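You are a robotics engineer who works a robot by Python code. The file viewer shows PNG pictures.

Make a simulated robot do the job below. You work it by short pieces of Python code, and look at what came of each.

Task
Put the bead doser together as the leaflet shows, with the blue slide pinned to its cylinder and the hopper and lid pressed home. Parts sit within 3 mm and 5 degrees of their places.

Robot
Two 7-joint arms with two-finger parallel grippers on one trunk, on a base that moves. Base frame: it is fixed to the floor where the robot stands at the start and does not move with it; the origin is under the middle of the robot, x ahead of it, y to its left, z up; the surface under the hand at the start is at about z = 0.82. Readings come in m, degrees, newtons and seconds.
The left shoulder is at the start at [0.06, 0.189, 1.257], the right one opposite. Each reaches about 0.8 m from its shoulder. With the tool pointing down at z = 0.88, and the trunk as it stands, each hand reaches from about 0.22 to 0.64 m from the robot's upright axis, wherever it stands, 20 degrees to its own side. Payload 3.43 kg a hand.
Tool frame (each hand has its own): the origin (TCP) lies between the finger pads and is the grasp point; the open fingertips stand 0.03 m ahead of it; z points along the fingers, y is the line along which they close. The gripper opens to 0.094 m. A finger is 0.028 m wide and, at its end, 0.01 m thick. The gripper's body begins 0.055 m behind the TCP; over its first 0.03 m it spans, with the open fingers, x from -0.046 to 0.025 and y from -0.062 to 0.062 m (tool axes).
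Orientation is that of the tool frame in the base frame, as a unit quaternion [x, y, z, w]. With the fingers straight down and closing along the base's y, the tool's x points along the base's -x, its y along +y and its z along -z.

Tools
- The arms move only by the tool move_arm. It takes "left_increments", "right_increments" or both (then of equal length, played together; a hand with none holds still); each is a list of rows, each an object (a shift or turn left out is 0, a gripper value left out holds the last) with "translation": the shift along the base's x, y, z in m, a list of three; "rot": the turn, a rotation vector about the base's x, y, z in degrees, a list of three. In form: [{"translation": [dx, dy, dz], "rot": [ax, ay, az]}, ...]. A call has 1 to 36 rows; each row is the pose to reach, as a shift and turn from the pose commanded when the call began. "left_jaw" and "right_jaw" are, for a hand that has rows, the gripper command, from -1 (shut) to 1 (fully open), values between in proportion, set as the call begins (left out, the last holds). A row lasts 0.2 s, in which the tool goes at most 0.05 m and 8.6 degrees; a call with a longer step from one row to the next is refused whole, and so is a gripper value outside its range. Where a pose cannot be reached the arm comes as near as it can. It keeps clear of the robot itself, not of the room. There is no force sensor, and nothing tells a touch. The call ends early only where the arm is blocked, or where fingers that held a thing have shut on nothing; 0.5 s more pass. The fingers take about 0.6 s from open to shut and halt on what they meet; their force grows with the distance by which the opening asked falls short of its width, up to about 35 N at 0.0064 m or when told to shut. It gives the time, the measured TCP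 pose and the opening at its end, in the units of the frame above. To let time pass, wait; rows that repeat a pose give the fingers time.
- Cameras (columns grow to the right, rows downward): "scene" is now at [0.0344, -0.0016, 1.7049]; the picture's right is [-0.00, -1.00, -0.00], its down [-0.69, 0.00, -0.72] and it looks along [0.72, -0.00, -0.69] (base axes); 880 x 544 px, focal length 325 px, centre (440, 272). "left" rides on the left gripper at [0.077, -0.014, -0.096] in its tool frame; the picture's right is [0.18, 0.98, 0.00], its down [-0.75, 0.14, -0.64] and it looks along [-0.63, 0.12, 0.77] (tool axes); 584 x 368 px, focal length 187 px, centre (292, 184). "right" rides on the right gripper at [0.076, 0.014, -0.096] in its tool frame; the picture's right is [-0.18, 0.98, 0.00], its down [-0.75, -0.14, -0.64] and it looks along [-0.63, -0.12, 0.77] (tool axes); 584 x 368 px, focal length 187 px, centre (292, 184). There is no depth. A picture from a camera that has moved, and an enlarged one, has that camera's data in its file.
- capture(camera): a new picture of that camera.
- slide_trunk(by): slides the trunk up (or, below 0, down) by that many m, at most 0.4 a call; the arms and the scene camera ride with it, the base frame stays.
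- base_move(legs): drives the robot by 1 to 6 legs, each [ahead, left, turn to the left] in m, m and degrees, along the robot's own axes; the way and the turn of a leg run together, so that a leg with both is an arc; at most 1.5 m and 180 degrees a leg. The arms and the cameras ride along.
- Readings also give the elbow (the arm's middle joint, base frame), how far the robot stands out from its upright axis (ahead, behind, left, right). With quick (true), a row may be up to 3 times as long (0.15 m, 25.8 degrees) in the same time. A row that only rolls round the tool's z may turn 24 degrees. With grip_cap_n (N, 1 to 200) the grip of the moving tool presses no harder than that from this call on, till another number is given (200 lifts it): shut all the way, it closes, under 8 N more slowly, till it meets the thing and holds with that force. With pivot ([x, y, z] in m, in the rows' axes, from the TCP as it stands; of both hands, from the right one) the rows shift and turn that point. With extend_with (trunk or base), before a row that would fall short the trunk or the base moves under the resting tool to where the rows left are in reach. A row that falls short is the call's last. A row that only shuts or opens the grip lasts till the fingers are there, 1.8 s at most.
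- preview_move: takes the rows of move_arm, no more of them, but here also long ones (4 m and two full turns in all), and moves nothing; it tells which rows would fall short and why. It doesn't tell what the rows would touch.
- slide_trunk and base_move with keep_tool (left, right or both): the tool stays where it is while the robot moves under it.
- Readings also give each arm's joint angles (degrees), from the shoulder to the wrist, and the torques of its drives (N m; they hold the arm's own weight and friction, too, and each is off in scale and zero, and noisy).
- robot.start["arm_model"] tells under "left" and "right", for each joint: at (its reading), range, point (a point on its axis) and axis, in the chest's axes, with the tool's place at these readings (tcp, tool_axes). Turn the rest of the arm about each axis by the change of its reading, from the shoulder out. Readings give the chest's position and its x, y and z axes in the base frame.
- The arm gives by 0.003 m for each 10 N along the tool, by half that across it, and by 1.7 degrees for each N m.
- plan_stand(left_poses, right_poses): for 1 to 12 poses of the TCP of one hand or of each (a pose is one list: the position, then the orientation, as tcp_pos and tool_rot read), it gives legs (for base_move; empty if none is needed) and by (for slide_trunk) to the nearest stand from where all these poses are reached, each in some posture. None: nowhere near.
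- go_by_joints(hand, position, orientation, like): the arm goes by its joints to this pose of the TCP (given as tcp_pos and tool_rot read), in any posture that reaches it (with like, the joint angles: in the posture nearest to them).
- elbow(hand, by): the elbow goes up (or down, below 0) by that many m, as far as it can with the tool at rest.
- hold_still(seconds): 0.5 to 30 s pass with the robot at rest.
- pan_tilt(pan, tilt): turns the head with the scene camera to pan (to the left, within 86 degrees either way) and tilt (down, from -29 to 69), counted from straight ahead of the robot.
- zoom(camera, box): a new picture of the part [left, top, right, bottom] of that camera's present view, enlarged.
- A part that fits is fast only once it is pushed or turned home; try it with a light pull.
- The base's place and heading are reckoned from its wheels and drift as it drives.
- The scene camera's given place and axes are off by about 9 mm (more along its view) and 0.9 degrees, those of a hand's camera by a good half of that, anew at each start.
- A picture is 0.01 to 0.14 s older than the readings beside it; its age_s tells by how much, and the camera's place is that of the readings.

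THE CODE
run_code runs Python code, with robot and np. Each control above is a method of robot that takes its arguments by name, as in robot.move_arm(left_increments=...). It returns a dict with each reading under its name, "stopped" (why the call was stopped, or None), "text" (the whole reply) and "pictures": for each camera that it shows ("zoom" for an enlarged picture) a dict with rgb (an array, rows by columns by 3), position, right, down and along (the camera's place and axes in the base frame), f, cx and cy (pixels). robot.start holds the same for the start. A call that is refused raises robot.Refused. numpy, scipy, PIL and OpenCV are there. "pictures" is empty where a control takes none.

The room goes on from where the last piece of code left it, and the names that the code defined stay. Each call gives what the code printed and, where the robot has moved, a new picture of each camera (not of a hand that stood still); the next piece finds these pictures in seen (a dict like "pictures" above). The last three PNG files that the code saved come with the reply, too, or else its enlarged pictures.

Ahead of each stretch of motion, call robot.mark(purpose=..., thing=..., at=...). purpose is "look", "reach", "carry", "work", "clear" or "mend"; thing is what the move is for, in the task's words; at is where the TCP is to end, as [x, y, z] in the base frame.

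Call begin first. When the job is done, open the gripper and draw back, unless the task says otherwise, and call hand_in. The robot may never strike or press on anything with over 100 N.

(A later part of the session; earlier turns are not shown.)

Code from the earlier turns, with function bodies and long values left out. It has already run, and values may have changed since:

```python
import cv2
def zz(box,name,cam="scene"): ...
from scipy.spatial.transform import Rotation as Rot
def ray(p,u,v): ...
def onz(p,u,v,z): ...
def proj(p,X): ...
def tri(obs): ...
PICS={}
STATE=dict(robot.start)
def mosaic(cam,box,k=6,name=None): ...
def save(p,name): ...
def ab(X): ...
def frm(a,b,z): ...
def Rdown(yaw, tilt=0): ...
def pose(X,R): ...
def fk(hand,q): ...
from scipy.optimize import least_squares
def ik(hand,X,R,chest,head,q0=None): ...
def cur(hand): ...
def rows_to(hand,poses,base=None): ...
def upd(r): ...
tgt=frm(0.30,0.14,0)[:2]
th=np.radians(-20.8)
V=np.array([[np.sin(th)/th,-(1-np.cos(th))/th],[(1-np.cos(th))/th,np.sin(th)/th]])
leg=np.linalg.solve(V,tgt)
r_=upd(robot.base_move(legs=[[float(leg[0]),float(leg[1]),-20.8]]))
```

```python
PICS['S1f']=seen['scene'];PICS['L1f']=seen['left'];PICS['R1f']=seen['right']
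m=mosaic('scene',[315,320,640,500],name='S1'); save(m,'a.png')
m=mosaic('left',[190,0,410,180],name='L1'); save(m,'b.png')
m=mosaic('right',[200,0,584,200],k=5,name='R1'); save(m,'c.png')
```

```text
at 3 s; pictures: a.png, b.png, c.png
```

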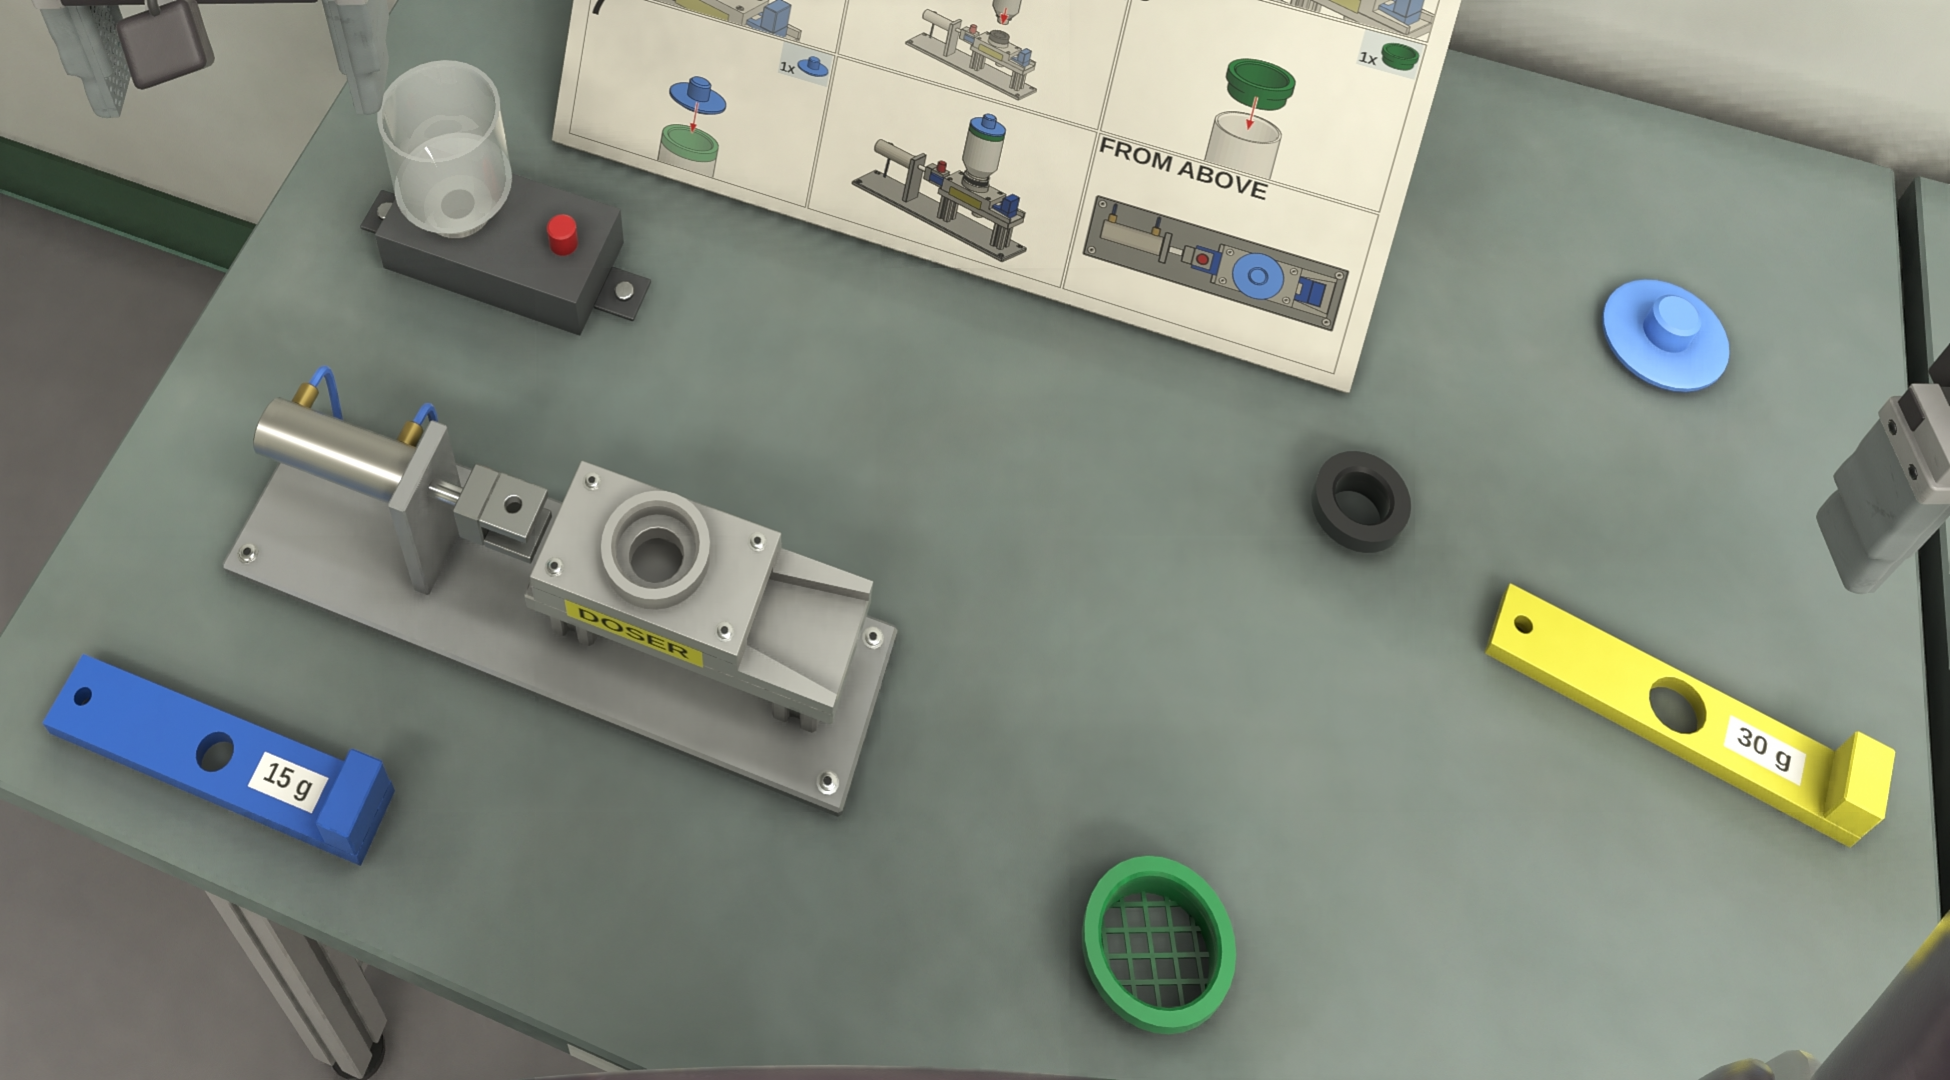

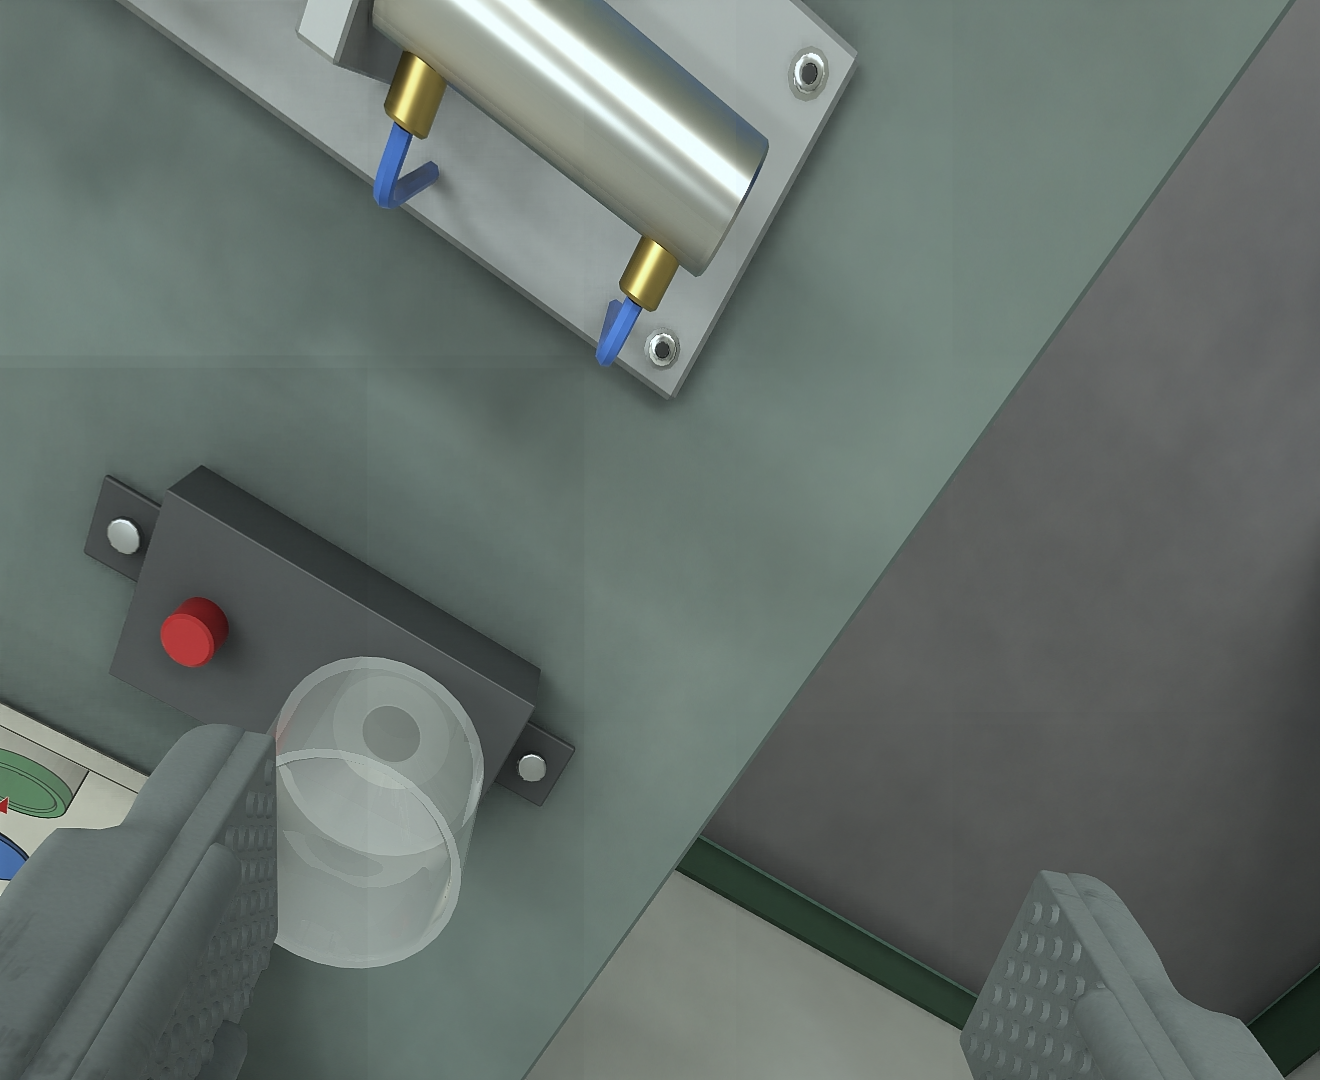

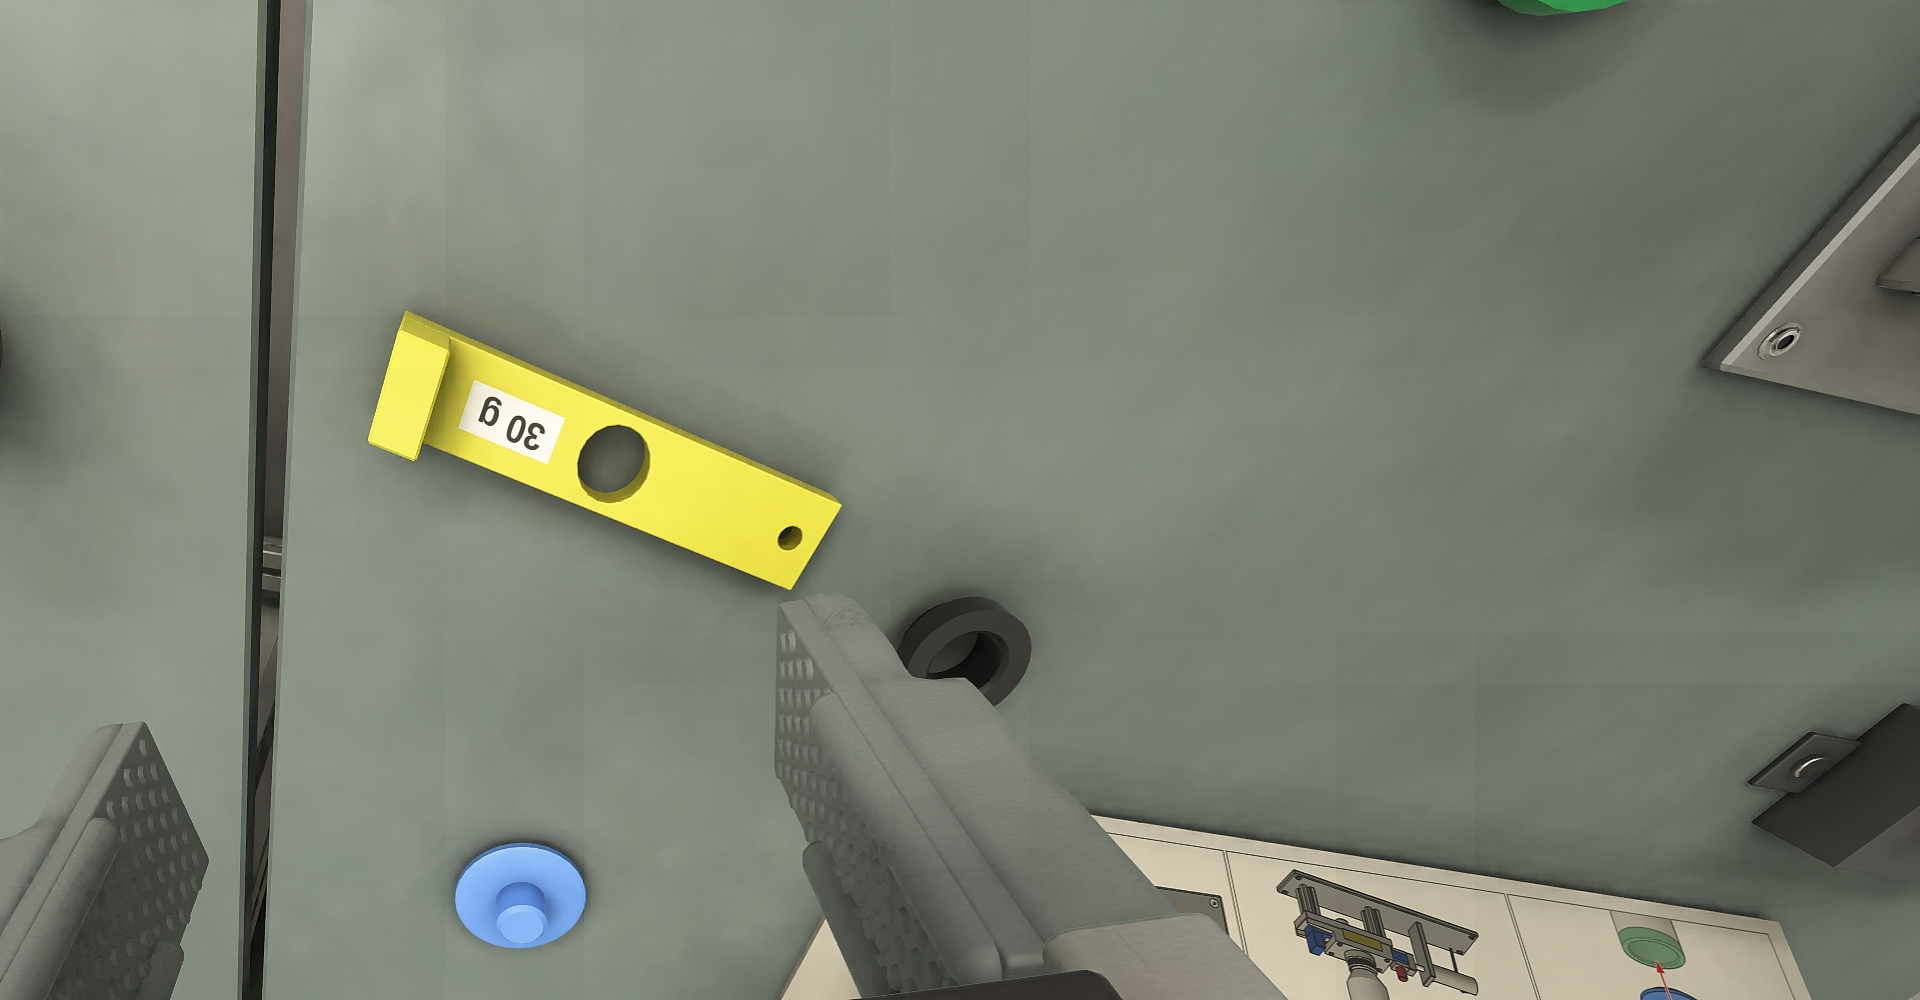

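```python
def camRT(p):
    R=np.array([p['right'],p['down'],p['along']]).T;U,_,Vt=np.linalg.svd(R);return U@Vt,np.array(p['position'],float)
for n in ('L0','L1','R0','R1'):
    p=PICS[n];h=p['cam'];R,t=camRT(p);Rt=Rot.from_quat(p['state'][h+'_tool_rot']).as_matrix()
    print(n,Rt.T@(t-p['state'][h+'_tcp_pos']),Rot.from_matrix(Rt.T@R).as_rotvec(degrees=True),p['f'],p['state'][h+'_tool_rot'],p['state'][h+'_tcp_pos'])
OBS={}
OBS['S0']=dict(pFL=(271,425),pBL=(337,365),pFR=(675,688),pBR=(736,611),tFL=(509,452),tBL=(550,409),tFR=(628,525),tBR=(669,480),clev=(486,409),pin=(559,273),hFRt=(556,331),hBRt=(606,285),hFRb=(552,361),hFLb=(410,282),hsR=(595,344),bs=(138,471),bb=(223,530),ys=(1303,767),lid=(1533,598),lBL=(562,235),lBR=(1199,577),cBL=(546,397),cBR=(688,481),cFR=(634,543),cFL=(489,453),lab1=(261,541),lab2=(300,567),lab3=(283,586),lab4=(244,559))
OBS['S1']=dict(pFL=(247,552),pFR=(828,782),pBR=(873,636),tFL=(554,566),tBL=(591,480),tFR=(724,630),tBR=(757,541),clev=(513,504),pin=(562,228),hFRt=(579,304),hBRt=(620,210),hFRb=(580,334),hFLb=(384,268),hFLt=(376,236),hsR=(624,290),bs=(82,695),bb=(214,751),ys=(1523,624),yb=(1677,705),lid=(1676,316),lBL=(552,141),lBR=(1350,392),cBL=(582,461),cBR=(781,533),cFR=(738,655),cFL=(530,576),lab1=(266,752),lab2=(328,778),lab3=(311,812),lab4=(248,786))
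OBS['L0']=dict(pFR=(244,112),tFR=(142,393),tBR=(110,470),tFL=(480,574),tBL=(438,637),clev=(579,652),pin=(662,825),cFR=(112,354),cBR=(75,461),cFL=(525,578),cBL=(465,659),hBRt=(614,804),lab3=(1028,430),lab2=(1007,455),lab4=(1105,487),lab1=(1084,509))
OBS['L1']=dict(pFL=(810,72),pBL=(661,349),pin=(187,640),hFRt=(167,491),hFRb=(202,465),hBRt=(110,673),hFLt=(534,707),hFLb=(540,670),hsR=(123,536))
OBS['R1']=dict(ys=(790,538),yb=(613,463),lid=(521,924),pBR=(1786,342),hBRt=(1835,866),lBL=(1778,921))
OBS['R0']=dict(ys=(213,595),yb=(144,553),bs=(918,664),bb=(879,640))
def sheet(items,name,w=20,k=4,cols=10):
    tiles=[]
    for pn,n,(u,v) in items:
        img=PICS[pn]['rgb'];M=np.array([[k,0,w*k-k*u+0.5*k-0.5],[0,k,w*k-k*v+0.5*k-0.5]],float)
        t=cv2.warpAffine(img,M,(2*w*k,2*w*k),flags=cv2.INTER_CUBIC).astype(float)
        lo,hi=np.percentile(t,[0.5,99.5]);t=np.clip((t-lo)/(hi-lo+1)*255,0,255).astype(np.uint8).copy();c=w*k
        for a,b in(((c-14,c),(c-4,c)),((c+4,c),(c+14,c)),((c,c-14),(c,c-4)),((c,c+4),(c,c+14))): cv2.line(t,a,b,(255,0,255),1)
        cv2.putText(t,pn+' '+n,(2,12),0,0.45,(255,60,0),1);t[:,-1]=0;t[-1]=0;tiles.append(t)
    while len(tiles)%cols: tiles.append(np.zeros_like(tiles[0]))
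    save(np.vstack([np.hstack(tiles[i:i+cols]) for i in range(0,len(tiles),cols)]),name)
sheet([(pn,n,uv) for pn in ('S0','S1') for n,uv in OBS[pn].items()],'a.png')
sheet([(pn,n,uv) for pn in ('L0','L1','R0','R1') for n,uv in OBS[pn].items()],'b.png')
```

```text
L0 [ 0.0768 -0.0141 -0.0964] [-33.437  -27.6175  75.8712] 1122.6 [0.001, 1.0, 0.0, -0.001] [0.5087, 0.2087, 1.08]
L1 [ 0.0782 -0.0141 -0.0982] [-33.1611 -27.5049  75.8643] 1122.6 [0.175, 0.985, 0.001, -0.001] [0.8701, -0.0713, 1.0787]
R0 [ 0.0769  0.0138 -0.0944] [-28.8756 -34.7245  96.0526] 561.3 [0.0, 1.0, -0.001, 0.001] [0.3217, -0.4336, 1.0528]
R1 [ 0.0767  0.014  -0.096 ] [-28.9651 -34.9436  96.0772] 935.5 [0.174, 0.985, 0.001, -0.001] [0.4736, -0.6099, 1.0513]
at 3 s; pictures: a.png, b.png
```

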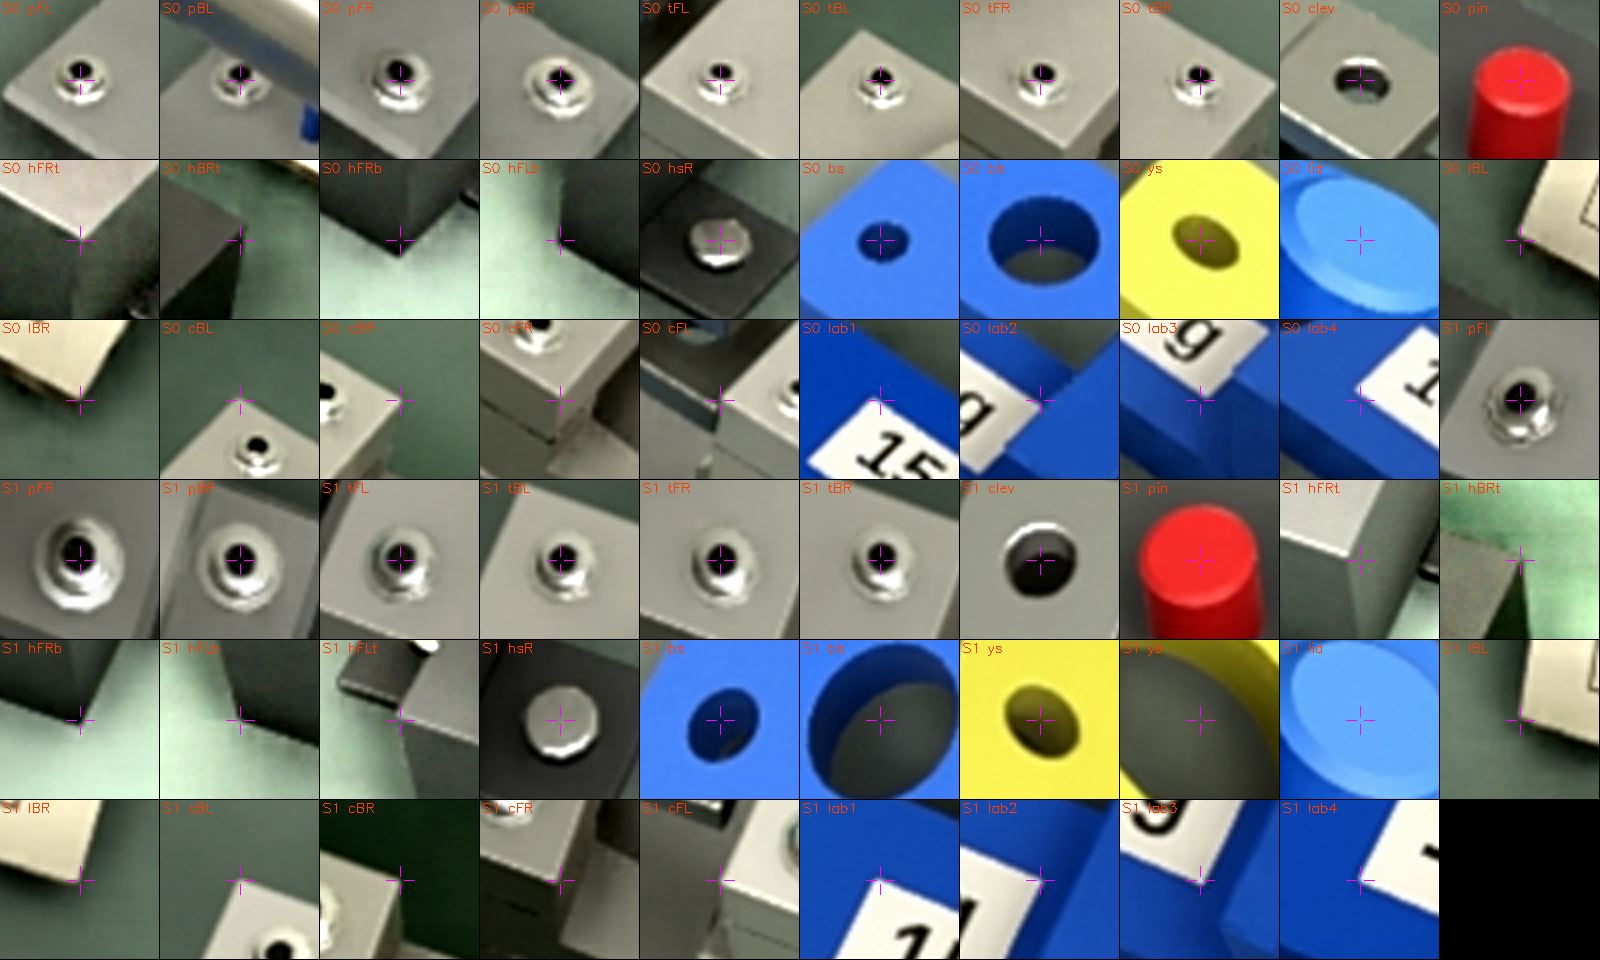

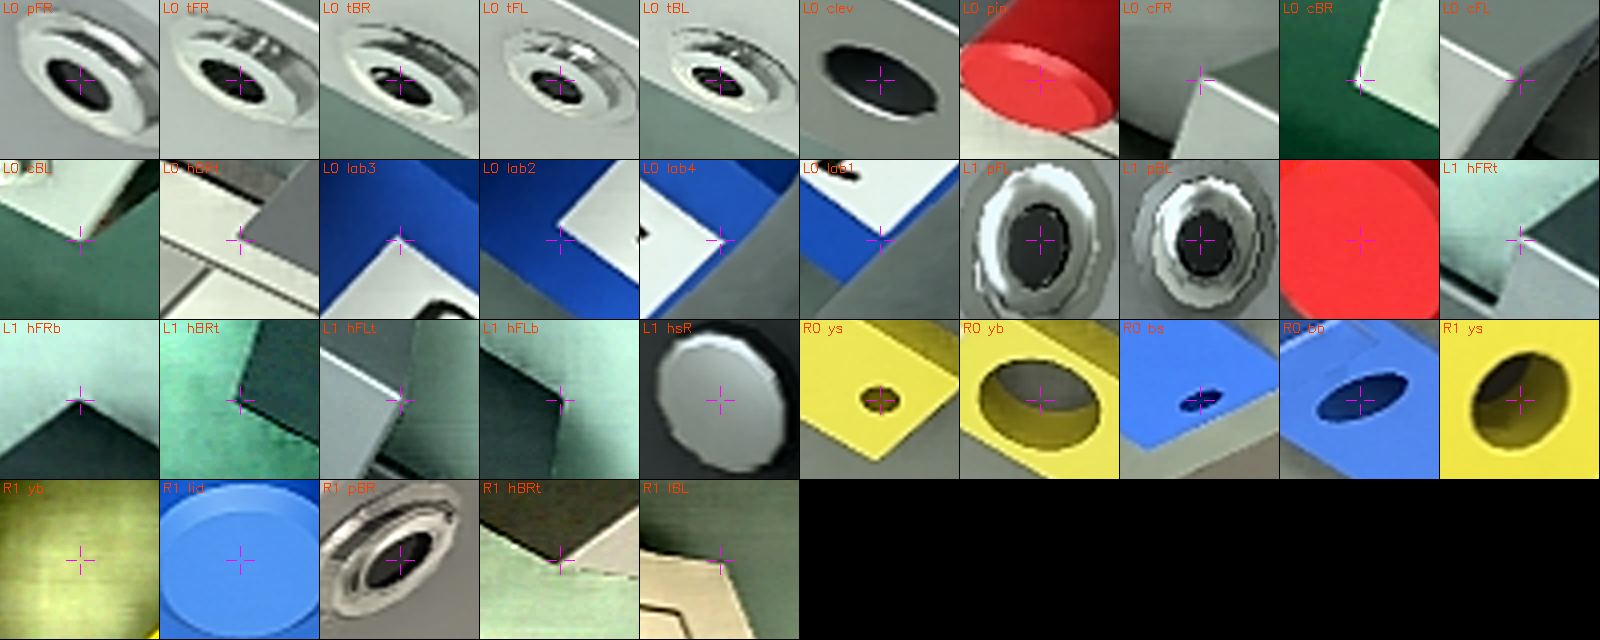

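```python
from scipy import ndimage as ndi
def darkblob(p,uv,w=16):
    u,v=int(uv[0]),int(uv[1]);g=p['rgb'][max(v-w,0):v+w+1,max(u-w,0):u+w+1].astype(float).mean(2);u0,v0=max(u-w,0),max(v-w,0)
    gs=ndi.gaussian_filter(g,1);yy,xx=np.mgrid[:g.shape[0],:g.shape[1]]
    near=np.hypot(xx-(u-u0),yy-(v-v0))<max(4,w*0.3)
    iy,ix=np.unravel_index(np.argmin(np.where(near,gs,999)),g.shape)
    th=(gs[iy,ix]+np.percentile(g,70))/2
    lab,_=ndi.label(g<th);mk=ndi.binary_fill_holes(lab==lab[iy,ix])
    return (xx[mk].mean()+u0+0.5,yy[mk].mean()+v0+0.5)
SCREWS=['pFL','pBL','pFR','pBR','tFL','tBL','tFR','tBR']
for pn in OBS:
    for n in SCREWS:
        if n in OBS[pn]:
            new=darkblob(PICS[pn],OBS[pn][n]);OBS[pn][n]=new
def adj(pn,**kw):
    for n,d in kw.items(): OBS[pn][n]=(OBS[pn][n][0]+d[0],OBS[pn][n][1]+d[1])
adj('S0',clev=(.4,.3),pin=(.5,-.5),hFRt=(0,-.8),hBRt=(.3,-1.5),hFRb=(0,4.5),hFLb=(0,1.5),bs=(.7,.6),bb=(1,0),ys=(1.5,.6),lid=(2,0),lBL=(-.3,-1),cBL=(-.5,-.5),cBR=(-.5,-.5),cFR=(-2.5,-2.5),cFL=(0,.5),lab1=(-1,-.5),lab2=(0,1.2),lab3=(0,-.8),lab4=(-1.5,-2.5))
adj('S1',pin=(-.5,-2),hFRt=(-2.5,-.8),hBRt=(.3,-1.2),hFRb=(0,1),hFLt=(0,-.5),bs=(.8,1.3),bb=(.7,.5),ys=(.7,.5),lid=(1,-1),lBR=(.3,1),cBL=(-.5,0),cBR=(-.3,-.8),cFR=(-.5,0))
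adj('L0',pin=(-.7,2.2),lab2=(-1,-4),lab3=(-.3,-1.2),lab4=(1.5,.5),lab1=(0,-1),cFR=(.5,-.5),cBR=(-.7,.5),cFL=(-1,0))
adj('R1',lid=(.3,3))
STAND={'S0':0,'L0':0,'R0':0}
PTS={}; TOOLPTS={}
CAL={'scene':np.zeros(6),'left':np.zeros(6),'right':np.zeros(6),'odo':np.zeros(3)};PER={}
def rv(v): return cv2.Rodrigues(np.asarray(v,float))[0]
def corr(p,name=None,cal=None,per=None,cam=None):
    cal=cal or CAL;per=PER if per is None else per
    if 'RT' not in p: p['RT']=camRT(p)
    R,t=p['RT'];c=cal[cam or p['cam']]
    t=t+R@c[:3]*1e-3;R=R@rv(np.radians(c[3:]))
    if name in per:
        e=per[name];t=t+e[:3]*1e-3;R=rv(np.radians(e[3:]))@R
    if name in STAND:
        o=cal['odo'];Ro=rv([0,0,np.radians(o[2])]);t=Ro@t+[o[0]*1e-3,o[1]*1e-3,0];R=Ro@R
    return dict(position=t,right=R[:,0],down=R[:,1],along=R[:,2],f=p['f'],cx=p['cx'],cy=p['cy'],rgb=p['rgb'])
def C(name): return corr(PICS[name],name)
LEVEL=[['pFL','pBL','pFR','pBR'],['tFL','tBL','tFR','tBR'],['cFL','cBL','cFR','cBR'],['hFRt','hBRt','hFLt'],['hFRb','hFLb'],['bs','bb','ys','yb','lab1','lab2','lab3','lab4']]
EXTRA=[]
def BA(sp=0.5,sr=0.1,verbose=True):
    cnt={}
    for pn in OBS:
        for n in OBS[pn]: cnt.setdefault(n,[]).append(pn)
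    names=[n for n in cnt if len(cnt[n])>1];pics=list(OBS)
    for n in names:
        if n not in PTS: PTS[n]=tri([(C(pn),*OBS[pn][n]) for pn in cnt[n]])[0]
    x0=np.r_[CAL['scene'],CAL['left'],CAL['right'],CAL['odo'],np.concatenate([PER.get(pn,np.zeros(6)) for pn in pics]),np.concatenate([PTS[n]*1e3 for n in names])]
    def un(x):
        cal=dict(scene=x[:6],left=x[6:12],right=x[12:18],odo=x[18:21]);per={pn:x[21+6*i:27+6*i] for i,pn in enumerate(pics)}
        o=21+6*len(pics);return cal,per,{n:x[o+3*i:o+3*i+3]*1e-3 for i,n in enumerate(names)}
    ob={pn:[n for n in OBS[pn] if n in names] for pn in pics};uv={pn:np.array([OBS[pn][n] for n in ob[pn]]) for pn in pics}
    sg={pn:np.array([0.5 if n in SCREWS else 1.0 for n in ob[pn]])[:,None]*(1 if pn[0]=='S' else 1.4) for pn in pics}
    def f(x,rep=False):
        cal,per,P=un(x);res=[]
        for pn in pics:
            if ob[pn]:
                e=proj(corr(PICS[pn],pn,cal,per),np.array([P[n] for n in ob[pn]]))-uv[pn]
                if rep: print(pn,'rms %.2f'%np.sqrt((e**2).mean()),np.round(per[pn],2),{n:np.round(ee,1).tolist() for n,ee in zip(ob[pn],e) if np.abs(ee).max()>2.2})
                e=(e/sg[pn]).ravel();res.append(e/(1+(e/3)**2)**0.25)
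            res.append(per[pn]/([sp]*3+[sr]*3))
        res+= [cal['scene']/[5,5,8,.55,.55,.55],cal['left']/[3,3,4,.3,.3,.3],cal['right']/[3,3,4,.3,.3,.3],cal['odo']/[8,8,1]]
        for g in LEVEL:
            z=np.array([P[n][2] for n in g if n in P])
            if len(z)>1: res.append((z-z.mean())/2e-4)
        for fn in EXTRA: res.append(np.ravel(fn(cal,per,P)))
        return np.concatenate(res)
    s_=least_squares(f,x0,method='lm');cal,per,P=un(s_.x);CAL.update(cal);PER.update(per);PTS.update(P)
    sd=np.sqrt(np.diag(np.linalg.inv(s_.jac.T@s_.jac)));cs,_,Ps=un(sd)
    if verbose:
        f(s_.x,True)
        for k in CAL: print(k,np.round(CAL[k],2),'+-',np.round(cs[k],2))
    return Ps
Ps=BA()
for n in PTS: print(n,np.round(ab(PTS[n])*1e3,1),np.round(Ps[n]*1e3,1))
```

```text
S0 rms 0.60 [-0.09  0.02 -0.08  0.03  0.    0.  ] {'hBRt': [1.0, -2.5], 'cFR': [2.3, 0.9]}
S1 rms 0.34 [ 0.07 -0.01  0.1  -0.02 -0.   -0.  ] {}
L0 rms 0.42 [-0.07  0.07  0.02 -0.01 -0.01 -0.03] {}
L1 rms 0.40 [ 0.   -0.1  -0.05 -0.03  0.01  0.04] {}
R1 rms 0.23 [-0.07  0.14 -0.21 -0.01  0.07 -0.  ] {}
R0 rms 0.49 [ 0.15 -0.11  0.23 -0.01 -0.09 -0.02] {}
scene [-2.93  0.03 -6.02  0.23 -0.24  0.25] +- [2.89 2.61 4.11 0.13 0.18 0.16]
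left [-0.68 -1.72 -0.01  0.04 -0.22 -0.3 ] +- [2.6  2.23 2.95 0.15 0.17 0.16]
right [ 0.15  1.44  0.94 -0.34 -0.42 -0.06] +- [2.72 2.25 2.83 0.18 0.17 0.16]
odo [-2.07 -6.64  0.63] +- [2.08 1.98 0.09]
pFL [598.9 500.3 825.8] [3.  2.8 3.6]
pBL [661.2 500.7 825.8] [3.1 2.7 3.6]
pFR [600.1 223.2 825.8] [2.4 2.2 3.6]
pBR [662.2 223.2 825.8] [2.5 2.1 3.6]
tFL [611.8 346.5 910.3] [2.6 2.3 3.3]
tBL [649.8 346.6 910.4] [2.6 2.3 3.3]
tFR [612.1 272.3 910.4] [2.4 2.2 3.3]
tBR [650.1 272.4 910.3] [2.5 2.2 3.3]
clev [630.9 374.6 904.9] [2.7 2.4 3.3]
pin [780.4 423.8 863.3] [3.2 2.4 3.6]
hFRt [753.  404.9 847.7] [3.1 2.4 3.6]
hBRt [807.9 405.2 847.7] [3.2 2.4 3.6]
hFRb [752.8 404.8 816.4] [3.1 2.4 3.8]
hFLb [752.4 514.2 816.4] [3.5 2.7 3.8]
hsR [780.3 392.3 822.4] [3.1 2.4 3.8]
bs [519.8 533.2 827.9] [2.9 3.1 3.6]
bb [520.5 468.2 827.9] [2.8 2.9 3.6]
ys [765.  -42.6 827.9] [2.5 2.6 3.6]
lid [934.7 -97.4 842.4] [2.9 3.4 3.9]
lBL [848.5 463.6 821.7] [3.7 2.5 3.9]
lBR [850.9  43.1 822.2] [2.9 2.9 4.4]
cBL [656.5 354.2 908.7] [2.7 2.3 3.3]
cBR [657.  264.8 908.7] [2.5 2.2 3.3]
cFR [605.4 264.7 908.7] [2.4 2.2 3.3]
cFL [604.9 354.3 908.6] [2.6 2.4 3.3]
lab1 [528.  448.1 827.9] [2.7 2.8 3.6]
lab2 [528.1 418.5 827.9] [2.7 2.7 3.6]
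lab3 [514.1 418.6 827.9] [2.7 2.7 3.6]
lab4 [513.7 448.3 827.9] [2.7 2.8 3.6]
hFLt [752.5 514.1 847.7] [3.4 2.7 3.7]
yb [ 753.  -106.5  827.9] [2.6 2.8 3.6]
at 3 s; pictures: none, as the robot has not moved
```

```python
def tool2w(p,h,Xt):
    st=p['state'];return np.array(st[h+'_tcp_pos'])+Rot.from_quat(st[h+'_tool_rot']).apply(Xt)
def draw(c,pts=(),lines=(),col=(255,0,255),img=None):
    img=c['rgb'].copy() if img is None else img
    for X in pts:
        u,v=proj(c,X)-0.5;cv2.circle(img,(int(u*16),int(v*16)),3*16,col,1,cv2.LINE_AA,4)
    for L in lines:
        cv2.polylines(img,[((proj(c,np.array(L))-0.5)*16).astype(np.int32)],False,col,1,cv2.LINE_AA,4)
    return img
for h,n,f_ in(('left','LF','a.png'),('right','RF','b.png')):
    m=mosaic(h,[190,110,390,215],name=n)
    print({k:m[k] for k in('position','right','down','along')},PICS[n[0]+'1']['position'],PICS[n[0]+'1f']['position'])
    save(draw(corr(m),[tool2w(m,h,[sx*0.014,sy*0.0471,0.03]) for sx in(-1,1) for sy in(-1,1)]),f_)
m=mosaic('scene',[305,280,395,350],name='S1L');m2=mosaic('scene',[605,355,695,425],name='S1R')
save(np.hstack([draw(corr(mm),[tool2w(mm,h,[sx*0.014,sy*0.0471,0.03]) for sx in(-1,1) for sy in(-1,1)]) for mm,h in((m,'left'),(m2,'right'))]),'c.png')
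```

```text
{'position': array([ 0.792 , -0.0578,  1.1771]), 'right': array([0.1642, 0.9864, 0.0018]), 'down': array([ 0.7585, -0.1274,  0.639 ]), 'along': array([ 0.6307, -0.1037, -0.7691])} [ 0.792  -0.0578  1.1771] [ 0.792  -0.0578  1.1771]
{'position': array([ 0.4065, -0.5707,  1.1475]), 'right': array([0.5104, 0.8599, 0.001 ]), 'down': array([ 0.6603, -0.3925,  0.6403]), 'along': array([ 0.551 , -0.3262, -0.7681])} [ 0.4065 -0.5707  1.1475] [ 0.4065 -0.5707  1.1475]
at 3 s; pictures: a.png, b.png, c.png
```

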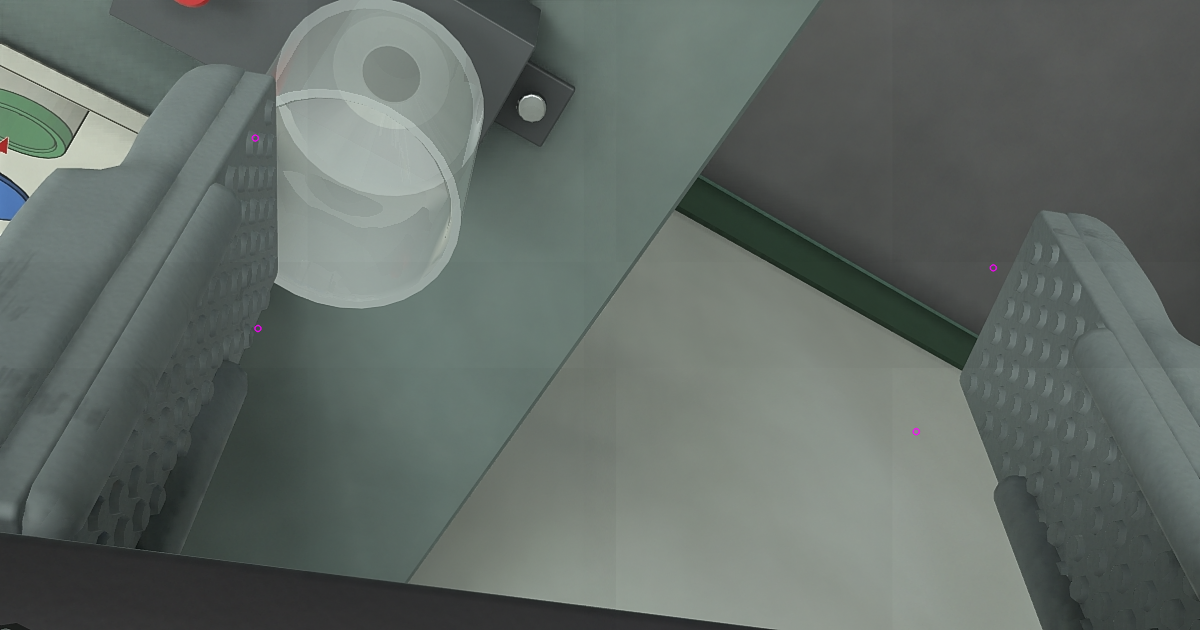

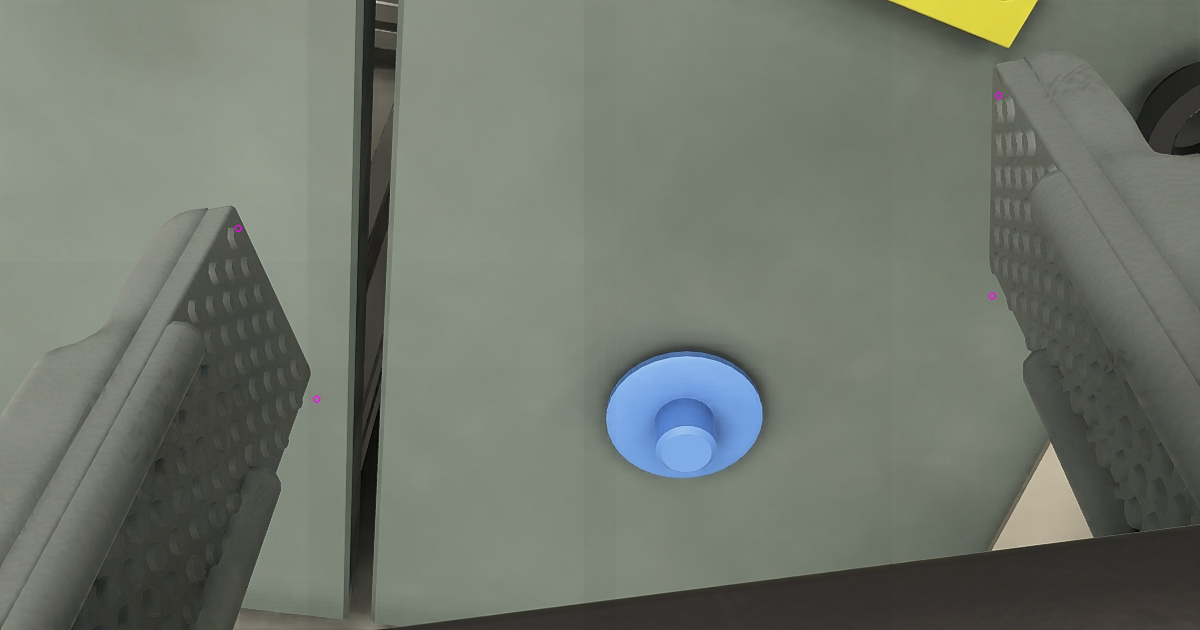

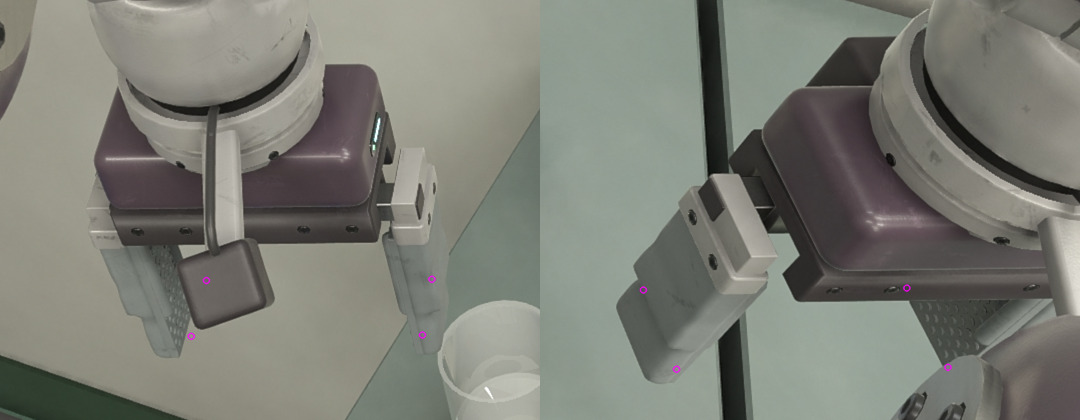

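```python
for n in('L0','R0'): print(n,PICS[n]['right'],PICS[n]['down'],PICS[n]['position'])
mL=mosaic('left',[150,195,450,265],k=5,name='LG');mR=mosaic('right',[150,195,450,265],k=5,name='RG')
save(np.vstack([mL['rgb'],mR['rgb']]),'a.png')
FT={'LF':dict(nm=(275,75),fm=(277,272),np=(1043,211),fp=(960,380)),'RF':dict(nm=(233,206),fm=(311,373),np=(994,64),fp=(990,268))}
FT['S1L']=dict(g4=(137,232),g3=(185,231),g2=(303,229),g1=(351,229),np=(180,357))
FT['S1R']=dict(g4=(295,291),g3=(351,289),g2=(490,287))
sheet([(pn,n,uv) for pn in FT for n,uv in FT[pn].items()],'b.png',cols=8)
```

```text
L0 [-0.1833  0.9831  0.0017] [0.7534 0.1393 0.6425] [0.4321 0.1948 1.1766]
R0 [ 0.1834  0.983  -0.0012] [ 0.7543 -0.1399  0.6415] [ 0.2446 -0.4196  1.147 ]
at 3 s; pictures: a.png, b.png
```

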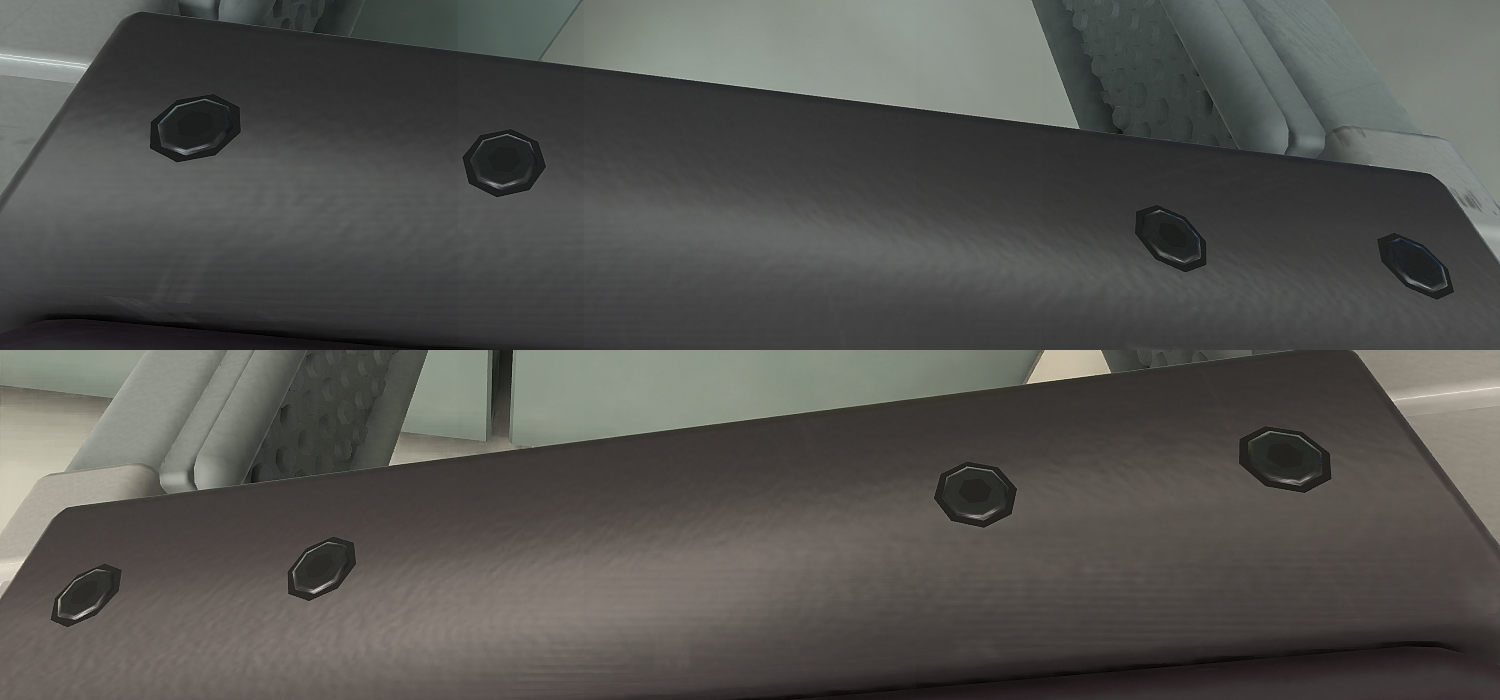

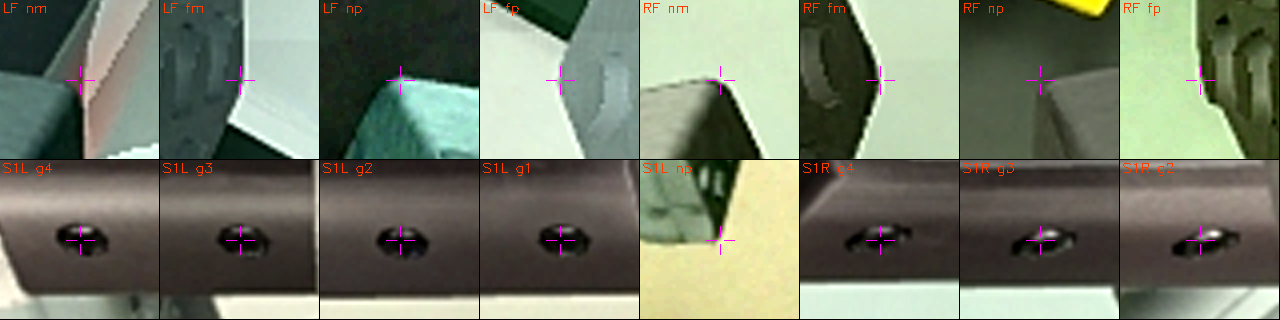

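```python
FT['LG']=dict(g1=(196,127.5),g2=(504,162),g3=(1170.5,237.5),g4=(1415,265))
FT['RG']=dict(g1=(87,244.5),g2=(322,217.5),g3=(975.5,143.5),g4=(1284.5,108.5))
FT['S1L']=dict(g4=(137.5,232.3),g3=(185.8,231.3),g2=(303.6,229.6),g1=(352,229.2))
FT['S1R']=dict(g4=(294.5,290.6),g3=(352,289.5),g2=(491.5,287.5))
def mount(h):
    s_=-1 if h=='left' else 1;ya=np.radians(10.57);pi=np.radians(39.87)
    hd=np.array([-np.cos(ya),-s_*np.sin(ya),0]);al=hd*np.sin(pi)+[0,0,np.cos(pi)];dn=hd*np.cos(pi)-[0,0,np.sin(pi)]
    return np.array([np.cross(dn,al),dn,al]).T,np.array([0.0768,s_*0.014,-0.096])
MNT={h:mount(h) for h in('left','right')};print(MNT['left'])
def toolcam(p,cal=None):
    q=dict(p);q['RT']=MNT[p['cam']];return corr(q,None,cal)
def toolpose(pn,per=None):
    per=PER if per is None else per
    p=PICS[pn];R,t=camRT(p) if 'RT' not in p else p['RT'];e=per.get(pn,np.zeros(6));t=t+e[:3]*1e-3;R=rv(np.radians(e[3:]))@R
    Rm,tm=MNT[p['cam']];Rt=R@Rm.T;return t-Rt@tm,Rt
CAL['g']=np.array([25,-60,38,21,14,47.1,30.])
def gpts(g):
    gx,gz,y1,y2,w,hg,tz=g*1e-3
    return dict(g1=[gx,-y1,gz],g2=[gx,-y2,gz],g3=[gx,y2,gz],g4=[gx,y1,gz],nm=[w,-hg,tz],fm=[-w,-hg,tz],np=[w,hg,tz],fp=[-w,hg,tz])
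def grip_res(cal,per,P,rep=False):
    G=gpts(cal['g']);res=[(cal['g']-[25,-60,38,21,14,47.1,30])/[1.5,10,10,10,1,0.7,0.6]]
    for pn in FT:
        X=np.array([G[n] for n in FT[pn]]);uv=np.array(list(FT[pn].values()))
        if pn[0]=='S':
            t,R=toolpose(pn[2]+pn[1],per);e=proj(corr(PICS[pn],pn[:2],cal,per),X@R.T+t)-uv;s_=1.0
        else: e=proj(toolcam(PICS[pn],cal),X)-uv;s_=2.0 if pn[1]=='F' else 1.0
        if rep: print(pn,np.round(e,1).tolist())
        res.append(e.ravel()/s_)
    return np.concatenate(res)
EXTRA[:]=[grip_res]
PRI=dict(scene=[5,5,8,.55,.55,.55],left=[3.5,3.5,4.5,.3,.3,.3],right=[3.5,3.5,4.5,.3,.3,.3],odo=[8,8,1])
def BA(sp=0.5,sr=0.1,verbose=True,show=None):
    cnt={}
    for pn in OBS:
        for n in OBS[pn]: cnt.setdefault(n,[]).append(pn)
    names=[n for n in cnt if len(cnt[n])>1];pics=list(OBS)
    for n in names:
        if n not in PTS: PTS[n]=tri([(C(pn),*OBS[pn][n]) for pn in cnt[n]])[0]
    ck=list(CAL);co=np.cumsum([0]+[len(CAL[k]) for k in ck]);N=co[-1]
    x0=np.r_[np.concatenate([CAL[k] for k in ck]),np.concatenate([PER.get(pn,np.zeros(6)) for pn in pics]),np.concatenate([PTS[n]*1e3 for n in names])]
    def un(x):
        cal={k:x[co[i]:co[i+1]] for i,k in enumerate(ck)};per={pn:x[N+6*i:N+6+6*i] for i,pn in enumerate(pics)}
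        Q=x[N+6*len(pics):].reshape(-1,3)*1e-3;return cal,per,dict(zip(names,Q))
    ob={pn:[n for n in OBS[pn] if n in names] for pn in pics};uv={pn:np.array([OBS[pn][n] for n in ob[pn]]) for pn in pics}
    sg={pn:np.array([0.5 if n in SCREWS else 1.0 for n in ob[pn]])[:,None]*(1 if pn[0]=='S' else 1.4) for pn in pics}
    def f(x,rep=False):
        cal,per,P=un(x);res=[]
        for pn in pics:
            if ob[pn]:
                e=proj(corr(PICS[pn],pn,cal,per),np.array([P[n] for n in ob[pn]]))-uv[pn]
                if rep and (show is None or pn in show): print(pn,'rms %.2f'%np.sqrt((e**2).mean()),np.round(per[pn],2),{n:np.round(ee,1).tolist() for n,ee in zip(ob[pn],e) if np.abs(ee).max()>2.2})
                e=(e/sg[pn]).ravel();res.append(e/(1+(e/3)**2)**0.25)
            res.append(per[pn]/([sp]*3+[sr]*3))
        res+=[cal[k]/PRI[k] for k in PRI]
        for g in LEVEL:
            z=np.array([P[n][2] for n in g if n in P])
            if len(z)>1: res.append((z-z.mean())/2e-4)
        for fn in EXTRA: res.append(np.ravel(fn(cal,per,P)))
        return np.concatenate(res)
    def jac(x):
        f0=f(x);J=np.empty((len(f0),len(x)))
        for i in range(len(x)):
            y=x.copy();y[i]+=1e-4;J[:,i]=(f(y)-f0)/1e-4
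        return J
    s_=least_squares(f,x0,jac,method='lm',ftol=1e-5);cal,per,P=un(s_.x);CAL.update(cal);PER.update(per);PTS.update(P)
    sd=np.sqrt(np.diag(np.linalg.inv(s_.jac.T@s_.jac)));cs,_,Ps=un(sd)
    if verbose:
        f(s_.x,True)
        for k in CAL: print(k,np.round(CAL[k],2),'+-',np.round(cs[k],2))
    return Ps
Ps=BA();grip_res(CAL,PER,PTS,True)
for n in PTS: print(n,np.round(ab(PTS[n])*1e3,1),np.round(Ps[n]*1e3,1))
```

```text
(array([[ 0.1834, -0.7545, -0.6302],
       [ 0.983 ,  0.1408,  0.1176],
       [ 0.    , -0.641 ,  0.7675]]), array([ 0.0768, -0.014 , -0.096 ]))
S0 rms 0.60 [-0.03  0.   -0.11  0.02  0.01 -0.  ] {'hBRt': [1.1, -2.5], 'cFR': [2.3, 0.8]}
S1 rms 0.35 [ 0.06  0.01  0.15 -0.01 -0.02 -0.01] {}
L0 rms 0.48 [-0.16  0.02 -0.05 -0.04  0.09 -0.04] {}
L1 rms 0.40 [-0.01 -0.03 -0.23 -0.01 -0.    0.02] {}
R1 rms 0.39 [-0.05  0.05 -0.    0.01 -0.   -0.  ] {}
R0 rms 0.48 [ 0.19 -0.04  0.24  0.02 -0.11 -0.03] {}
scene [-3.69 -4.52 -2.96  0.32  0.03  0.54] +- [1.42 1.51 1.33 0.12 0.11 0.09]
left [-4.36  4.59  1.27 -0.19 -0.38  0.  ] +- [0.18 0.49 1.1  0.1  0.08 0.05]
right [ 1.73  5.26  0.09 -0.38 -0.82  0.21] +- [0.17 0.49 1.1  0.11 0.07 0.05]
odo [-0.76 -6.68  0.63] +- [0.94 1.13 0.09]
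g [ 24.09 -63.4   39.27  21.55  13.75  47.73  30.24] +- [0.49 1.02 0.17 0.09 0.14 0.34 0.59]
LF [[-0.2, 0.8], [0.1, 2.8], [-1.3, -1.8], [0.1, 0.4]]
RF [[-1.3, -0.7], [-1.1, 1.1], [-0.5, 1.5], [-0.6, -3.1]]
S1L [[0.1, -0.3], [0.1, 0.1], [-0.1, 0.1], [-0.2, -0.1]]
S1R [[0.3, -0.3], [-0.0, 0.1], [-0.6, 0.3]]
LG [[-0.1, -0.6], [0.2, -0.1], [0.1, 0.1], [0.0, 0.4]]
RG [[-0.2, -0.2], [0.3, 0.1], [0.5, 0.1], [-0.2, 0.1]]
pFL [606.9 501.7 829.1] [0.9 0.7 1.5]
pBL [669.1 501.7 829.1] [1.  0.7 1.5]
pFR [606.  224.9 829. ] [0.8 0.6 1.5]
pBR [668.  224.5 829.1] [0.8 0.6 1.5]
tFL [618.4 347.7 913.6] [0.8 0.5 1.4]
tBL [656.4 347.6 913.7] [0.8 0.5 1.4]
tFR [618.2 273.7 913.6] [0.7 0.5 1.4]
tBR [656.2 273.6 913.6] [0.8 0.5 1.4]
clev [637.8 375.7 908.3] [0.9 0.6 1.5]
pin [787.6 424.  866.8] [1.1 0.7 1.7]
hFRt [760.2 405.3 850.9] [1.1 0.7 1.6]
hBRt [815.1 405.2 850.9] [1.1 0.7 1.6]
hFRb [760.1 405.3 819.5] [1.1 0.7 1.8]
hFLb [760.5 514.6 819.5] [1.3 0.7 1.8]
hsR [787.4 392.7 825.5] [1.2 0.7 1.9]
bs [528.1 535.1 831.1] [1.  0.8 1.5]
bb [528.4 470.1 831.1] [1.  0.7 1.5]
ys [768.8 -41.6 831.1] [0.9 0.7 1.5]
lid [938.3 -97.6 845.2] [1.3 1.3 2.2]
lBL [856.2 463.4 824.8] [1.5 0.7 1.9]
lBR [855.3  43.3 825.4] [1.5 1.5 2.9]
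cBL [663.2 355.2 912. ] [0.9 0.6 1.4]
cBR [663.  265.9 911.9] [0.8 0.6 1.4]
cFR [611.4 266.1 912. ] [0.8 0.6 1.4]
cFL [611.6 355.6 911.9] [0.8 0.6 1.4]
lab1 [535.7 449.9 831.1] [0.9 0.7 1.5]
lab2 [535.6 420.4 831.1] [0.9 0.6 1.5]
lab3 [521.5 420.5 831.1] [0.9 0.6 1.5]
lab4 [521.5 450.3 831.1] [0.9 0.7 1.5]
hFLt [760.5 514.5 850.9] [1.2 0.7 1.7]
yb [ 756.3 -105.4  831.1] [0.8 0.8 1.5]
at 3 s; pictures: none, as the robot has not moved
```

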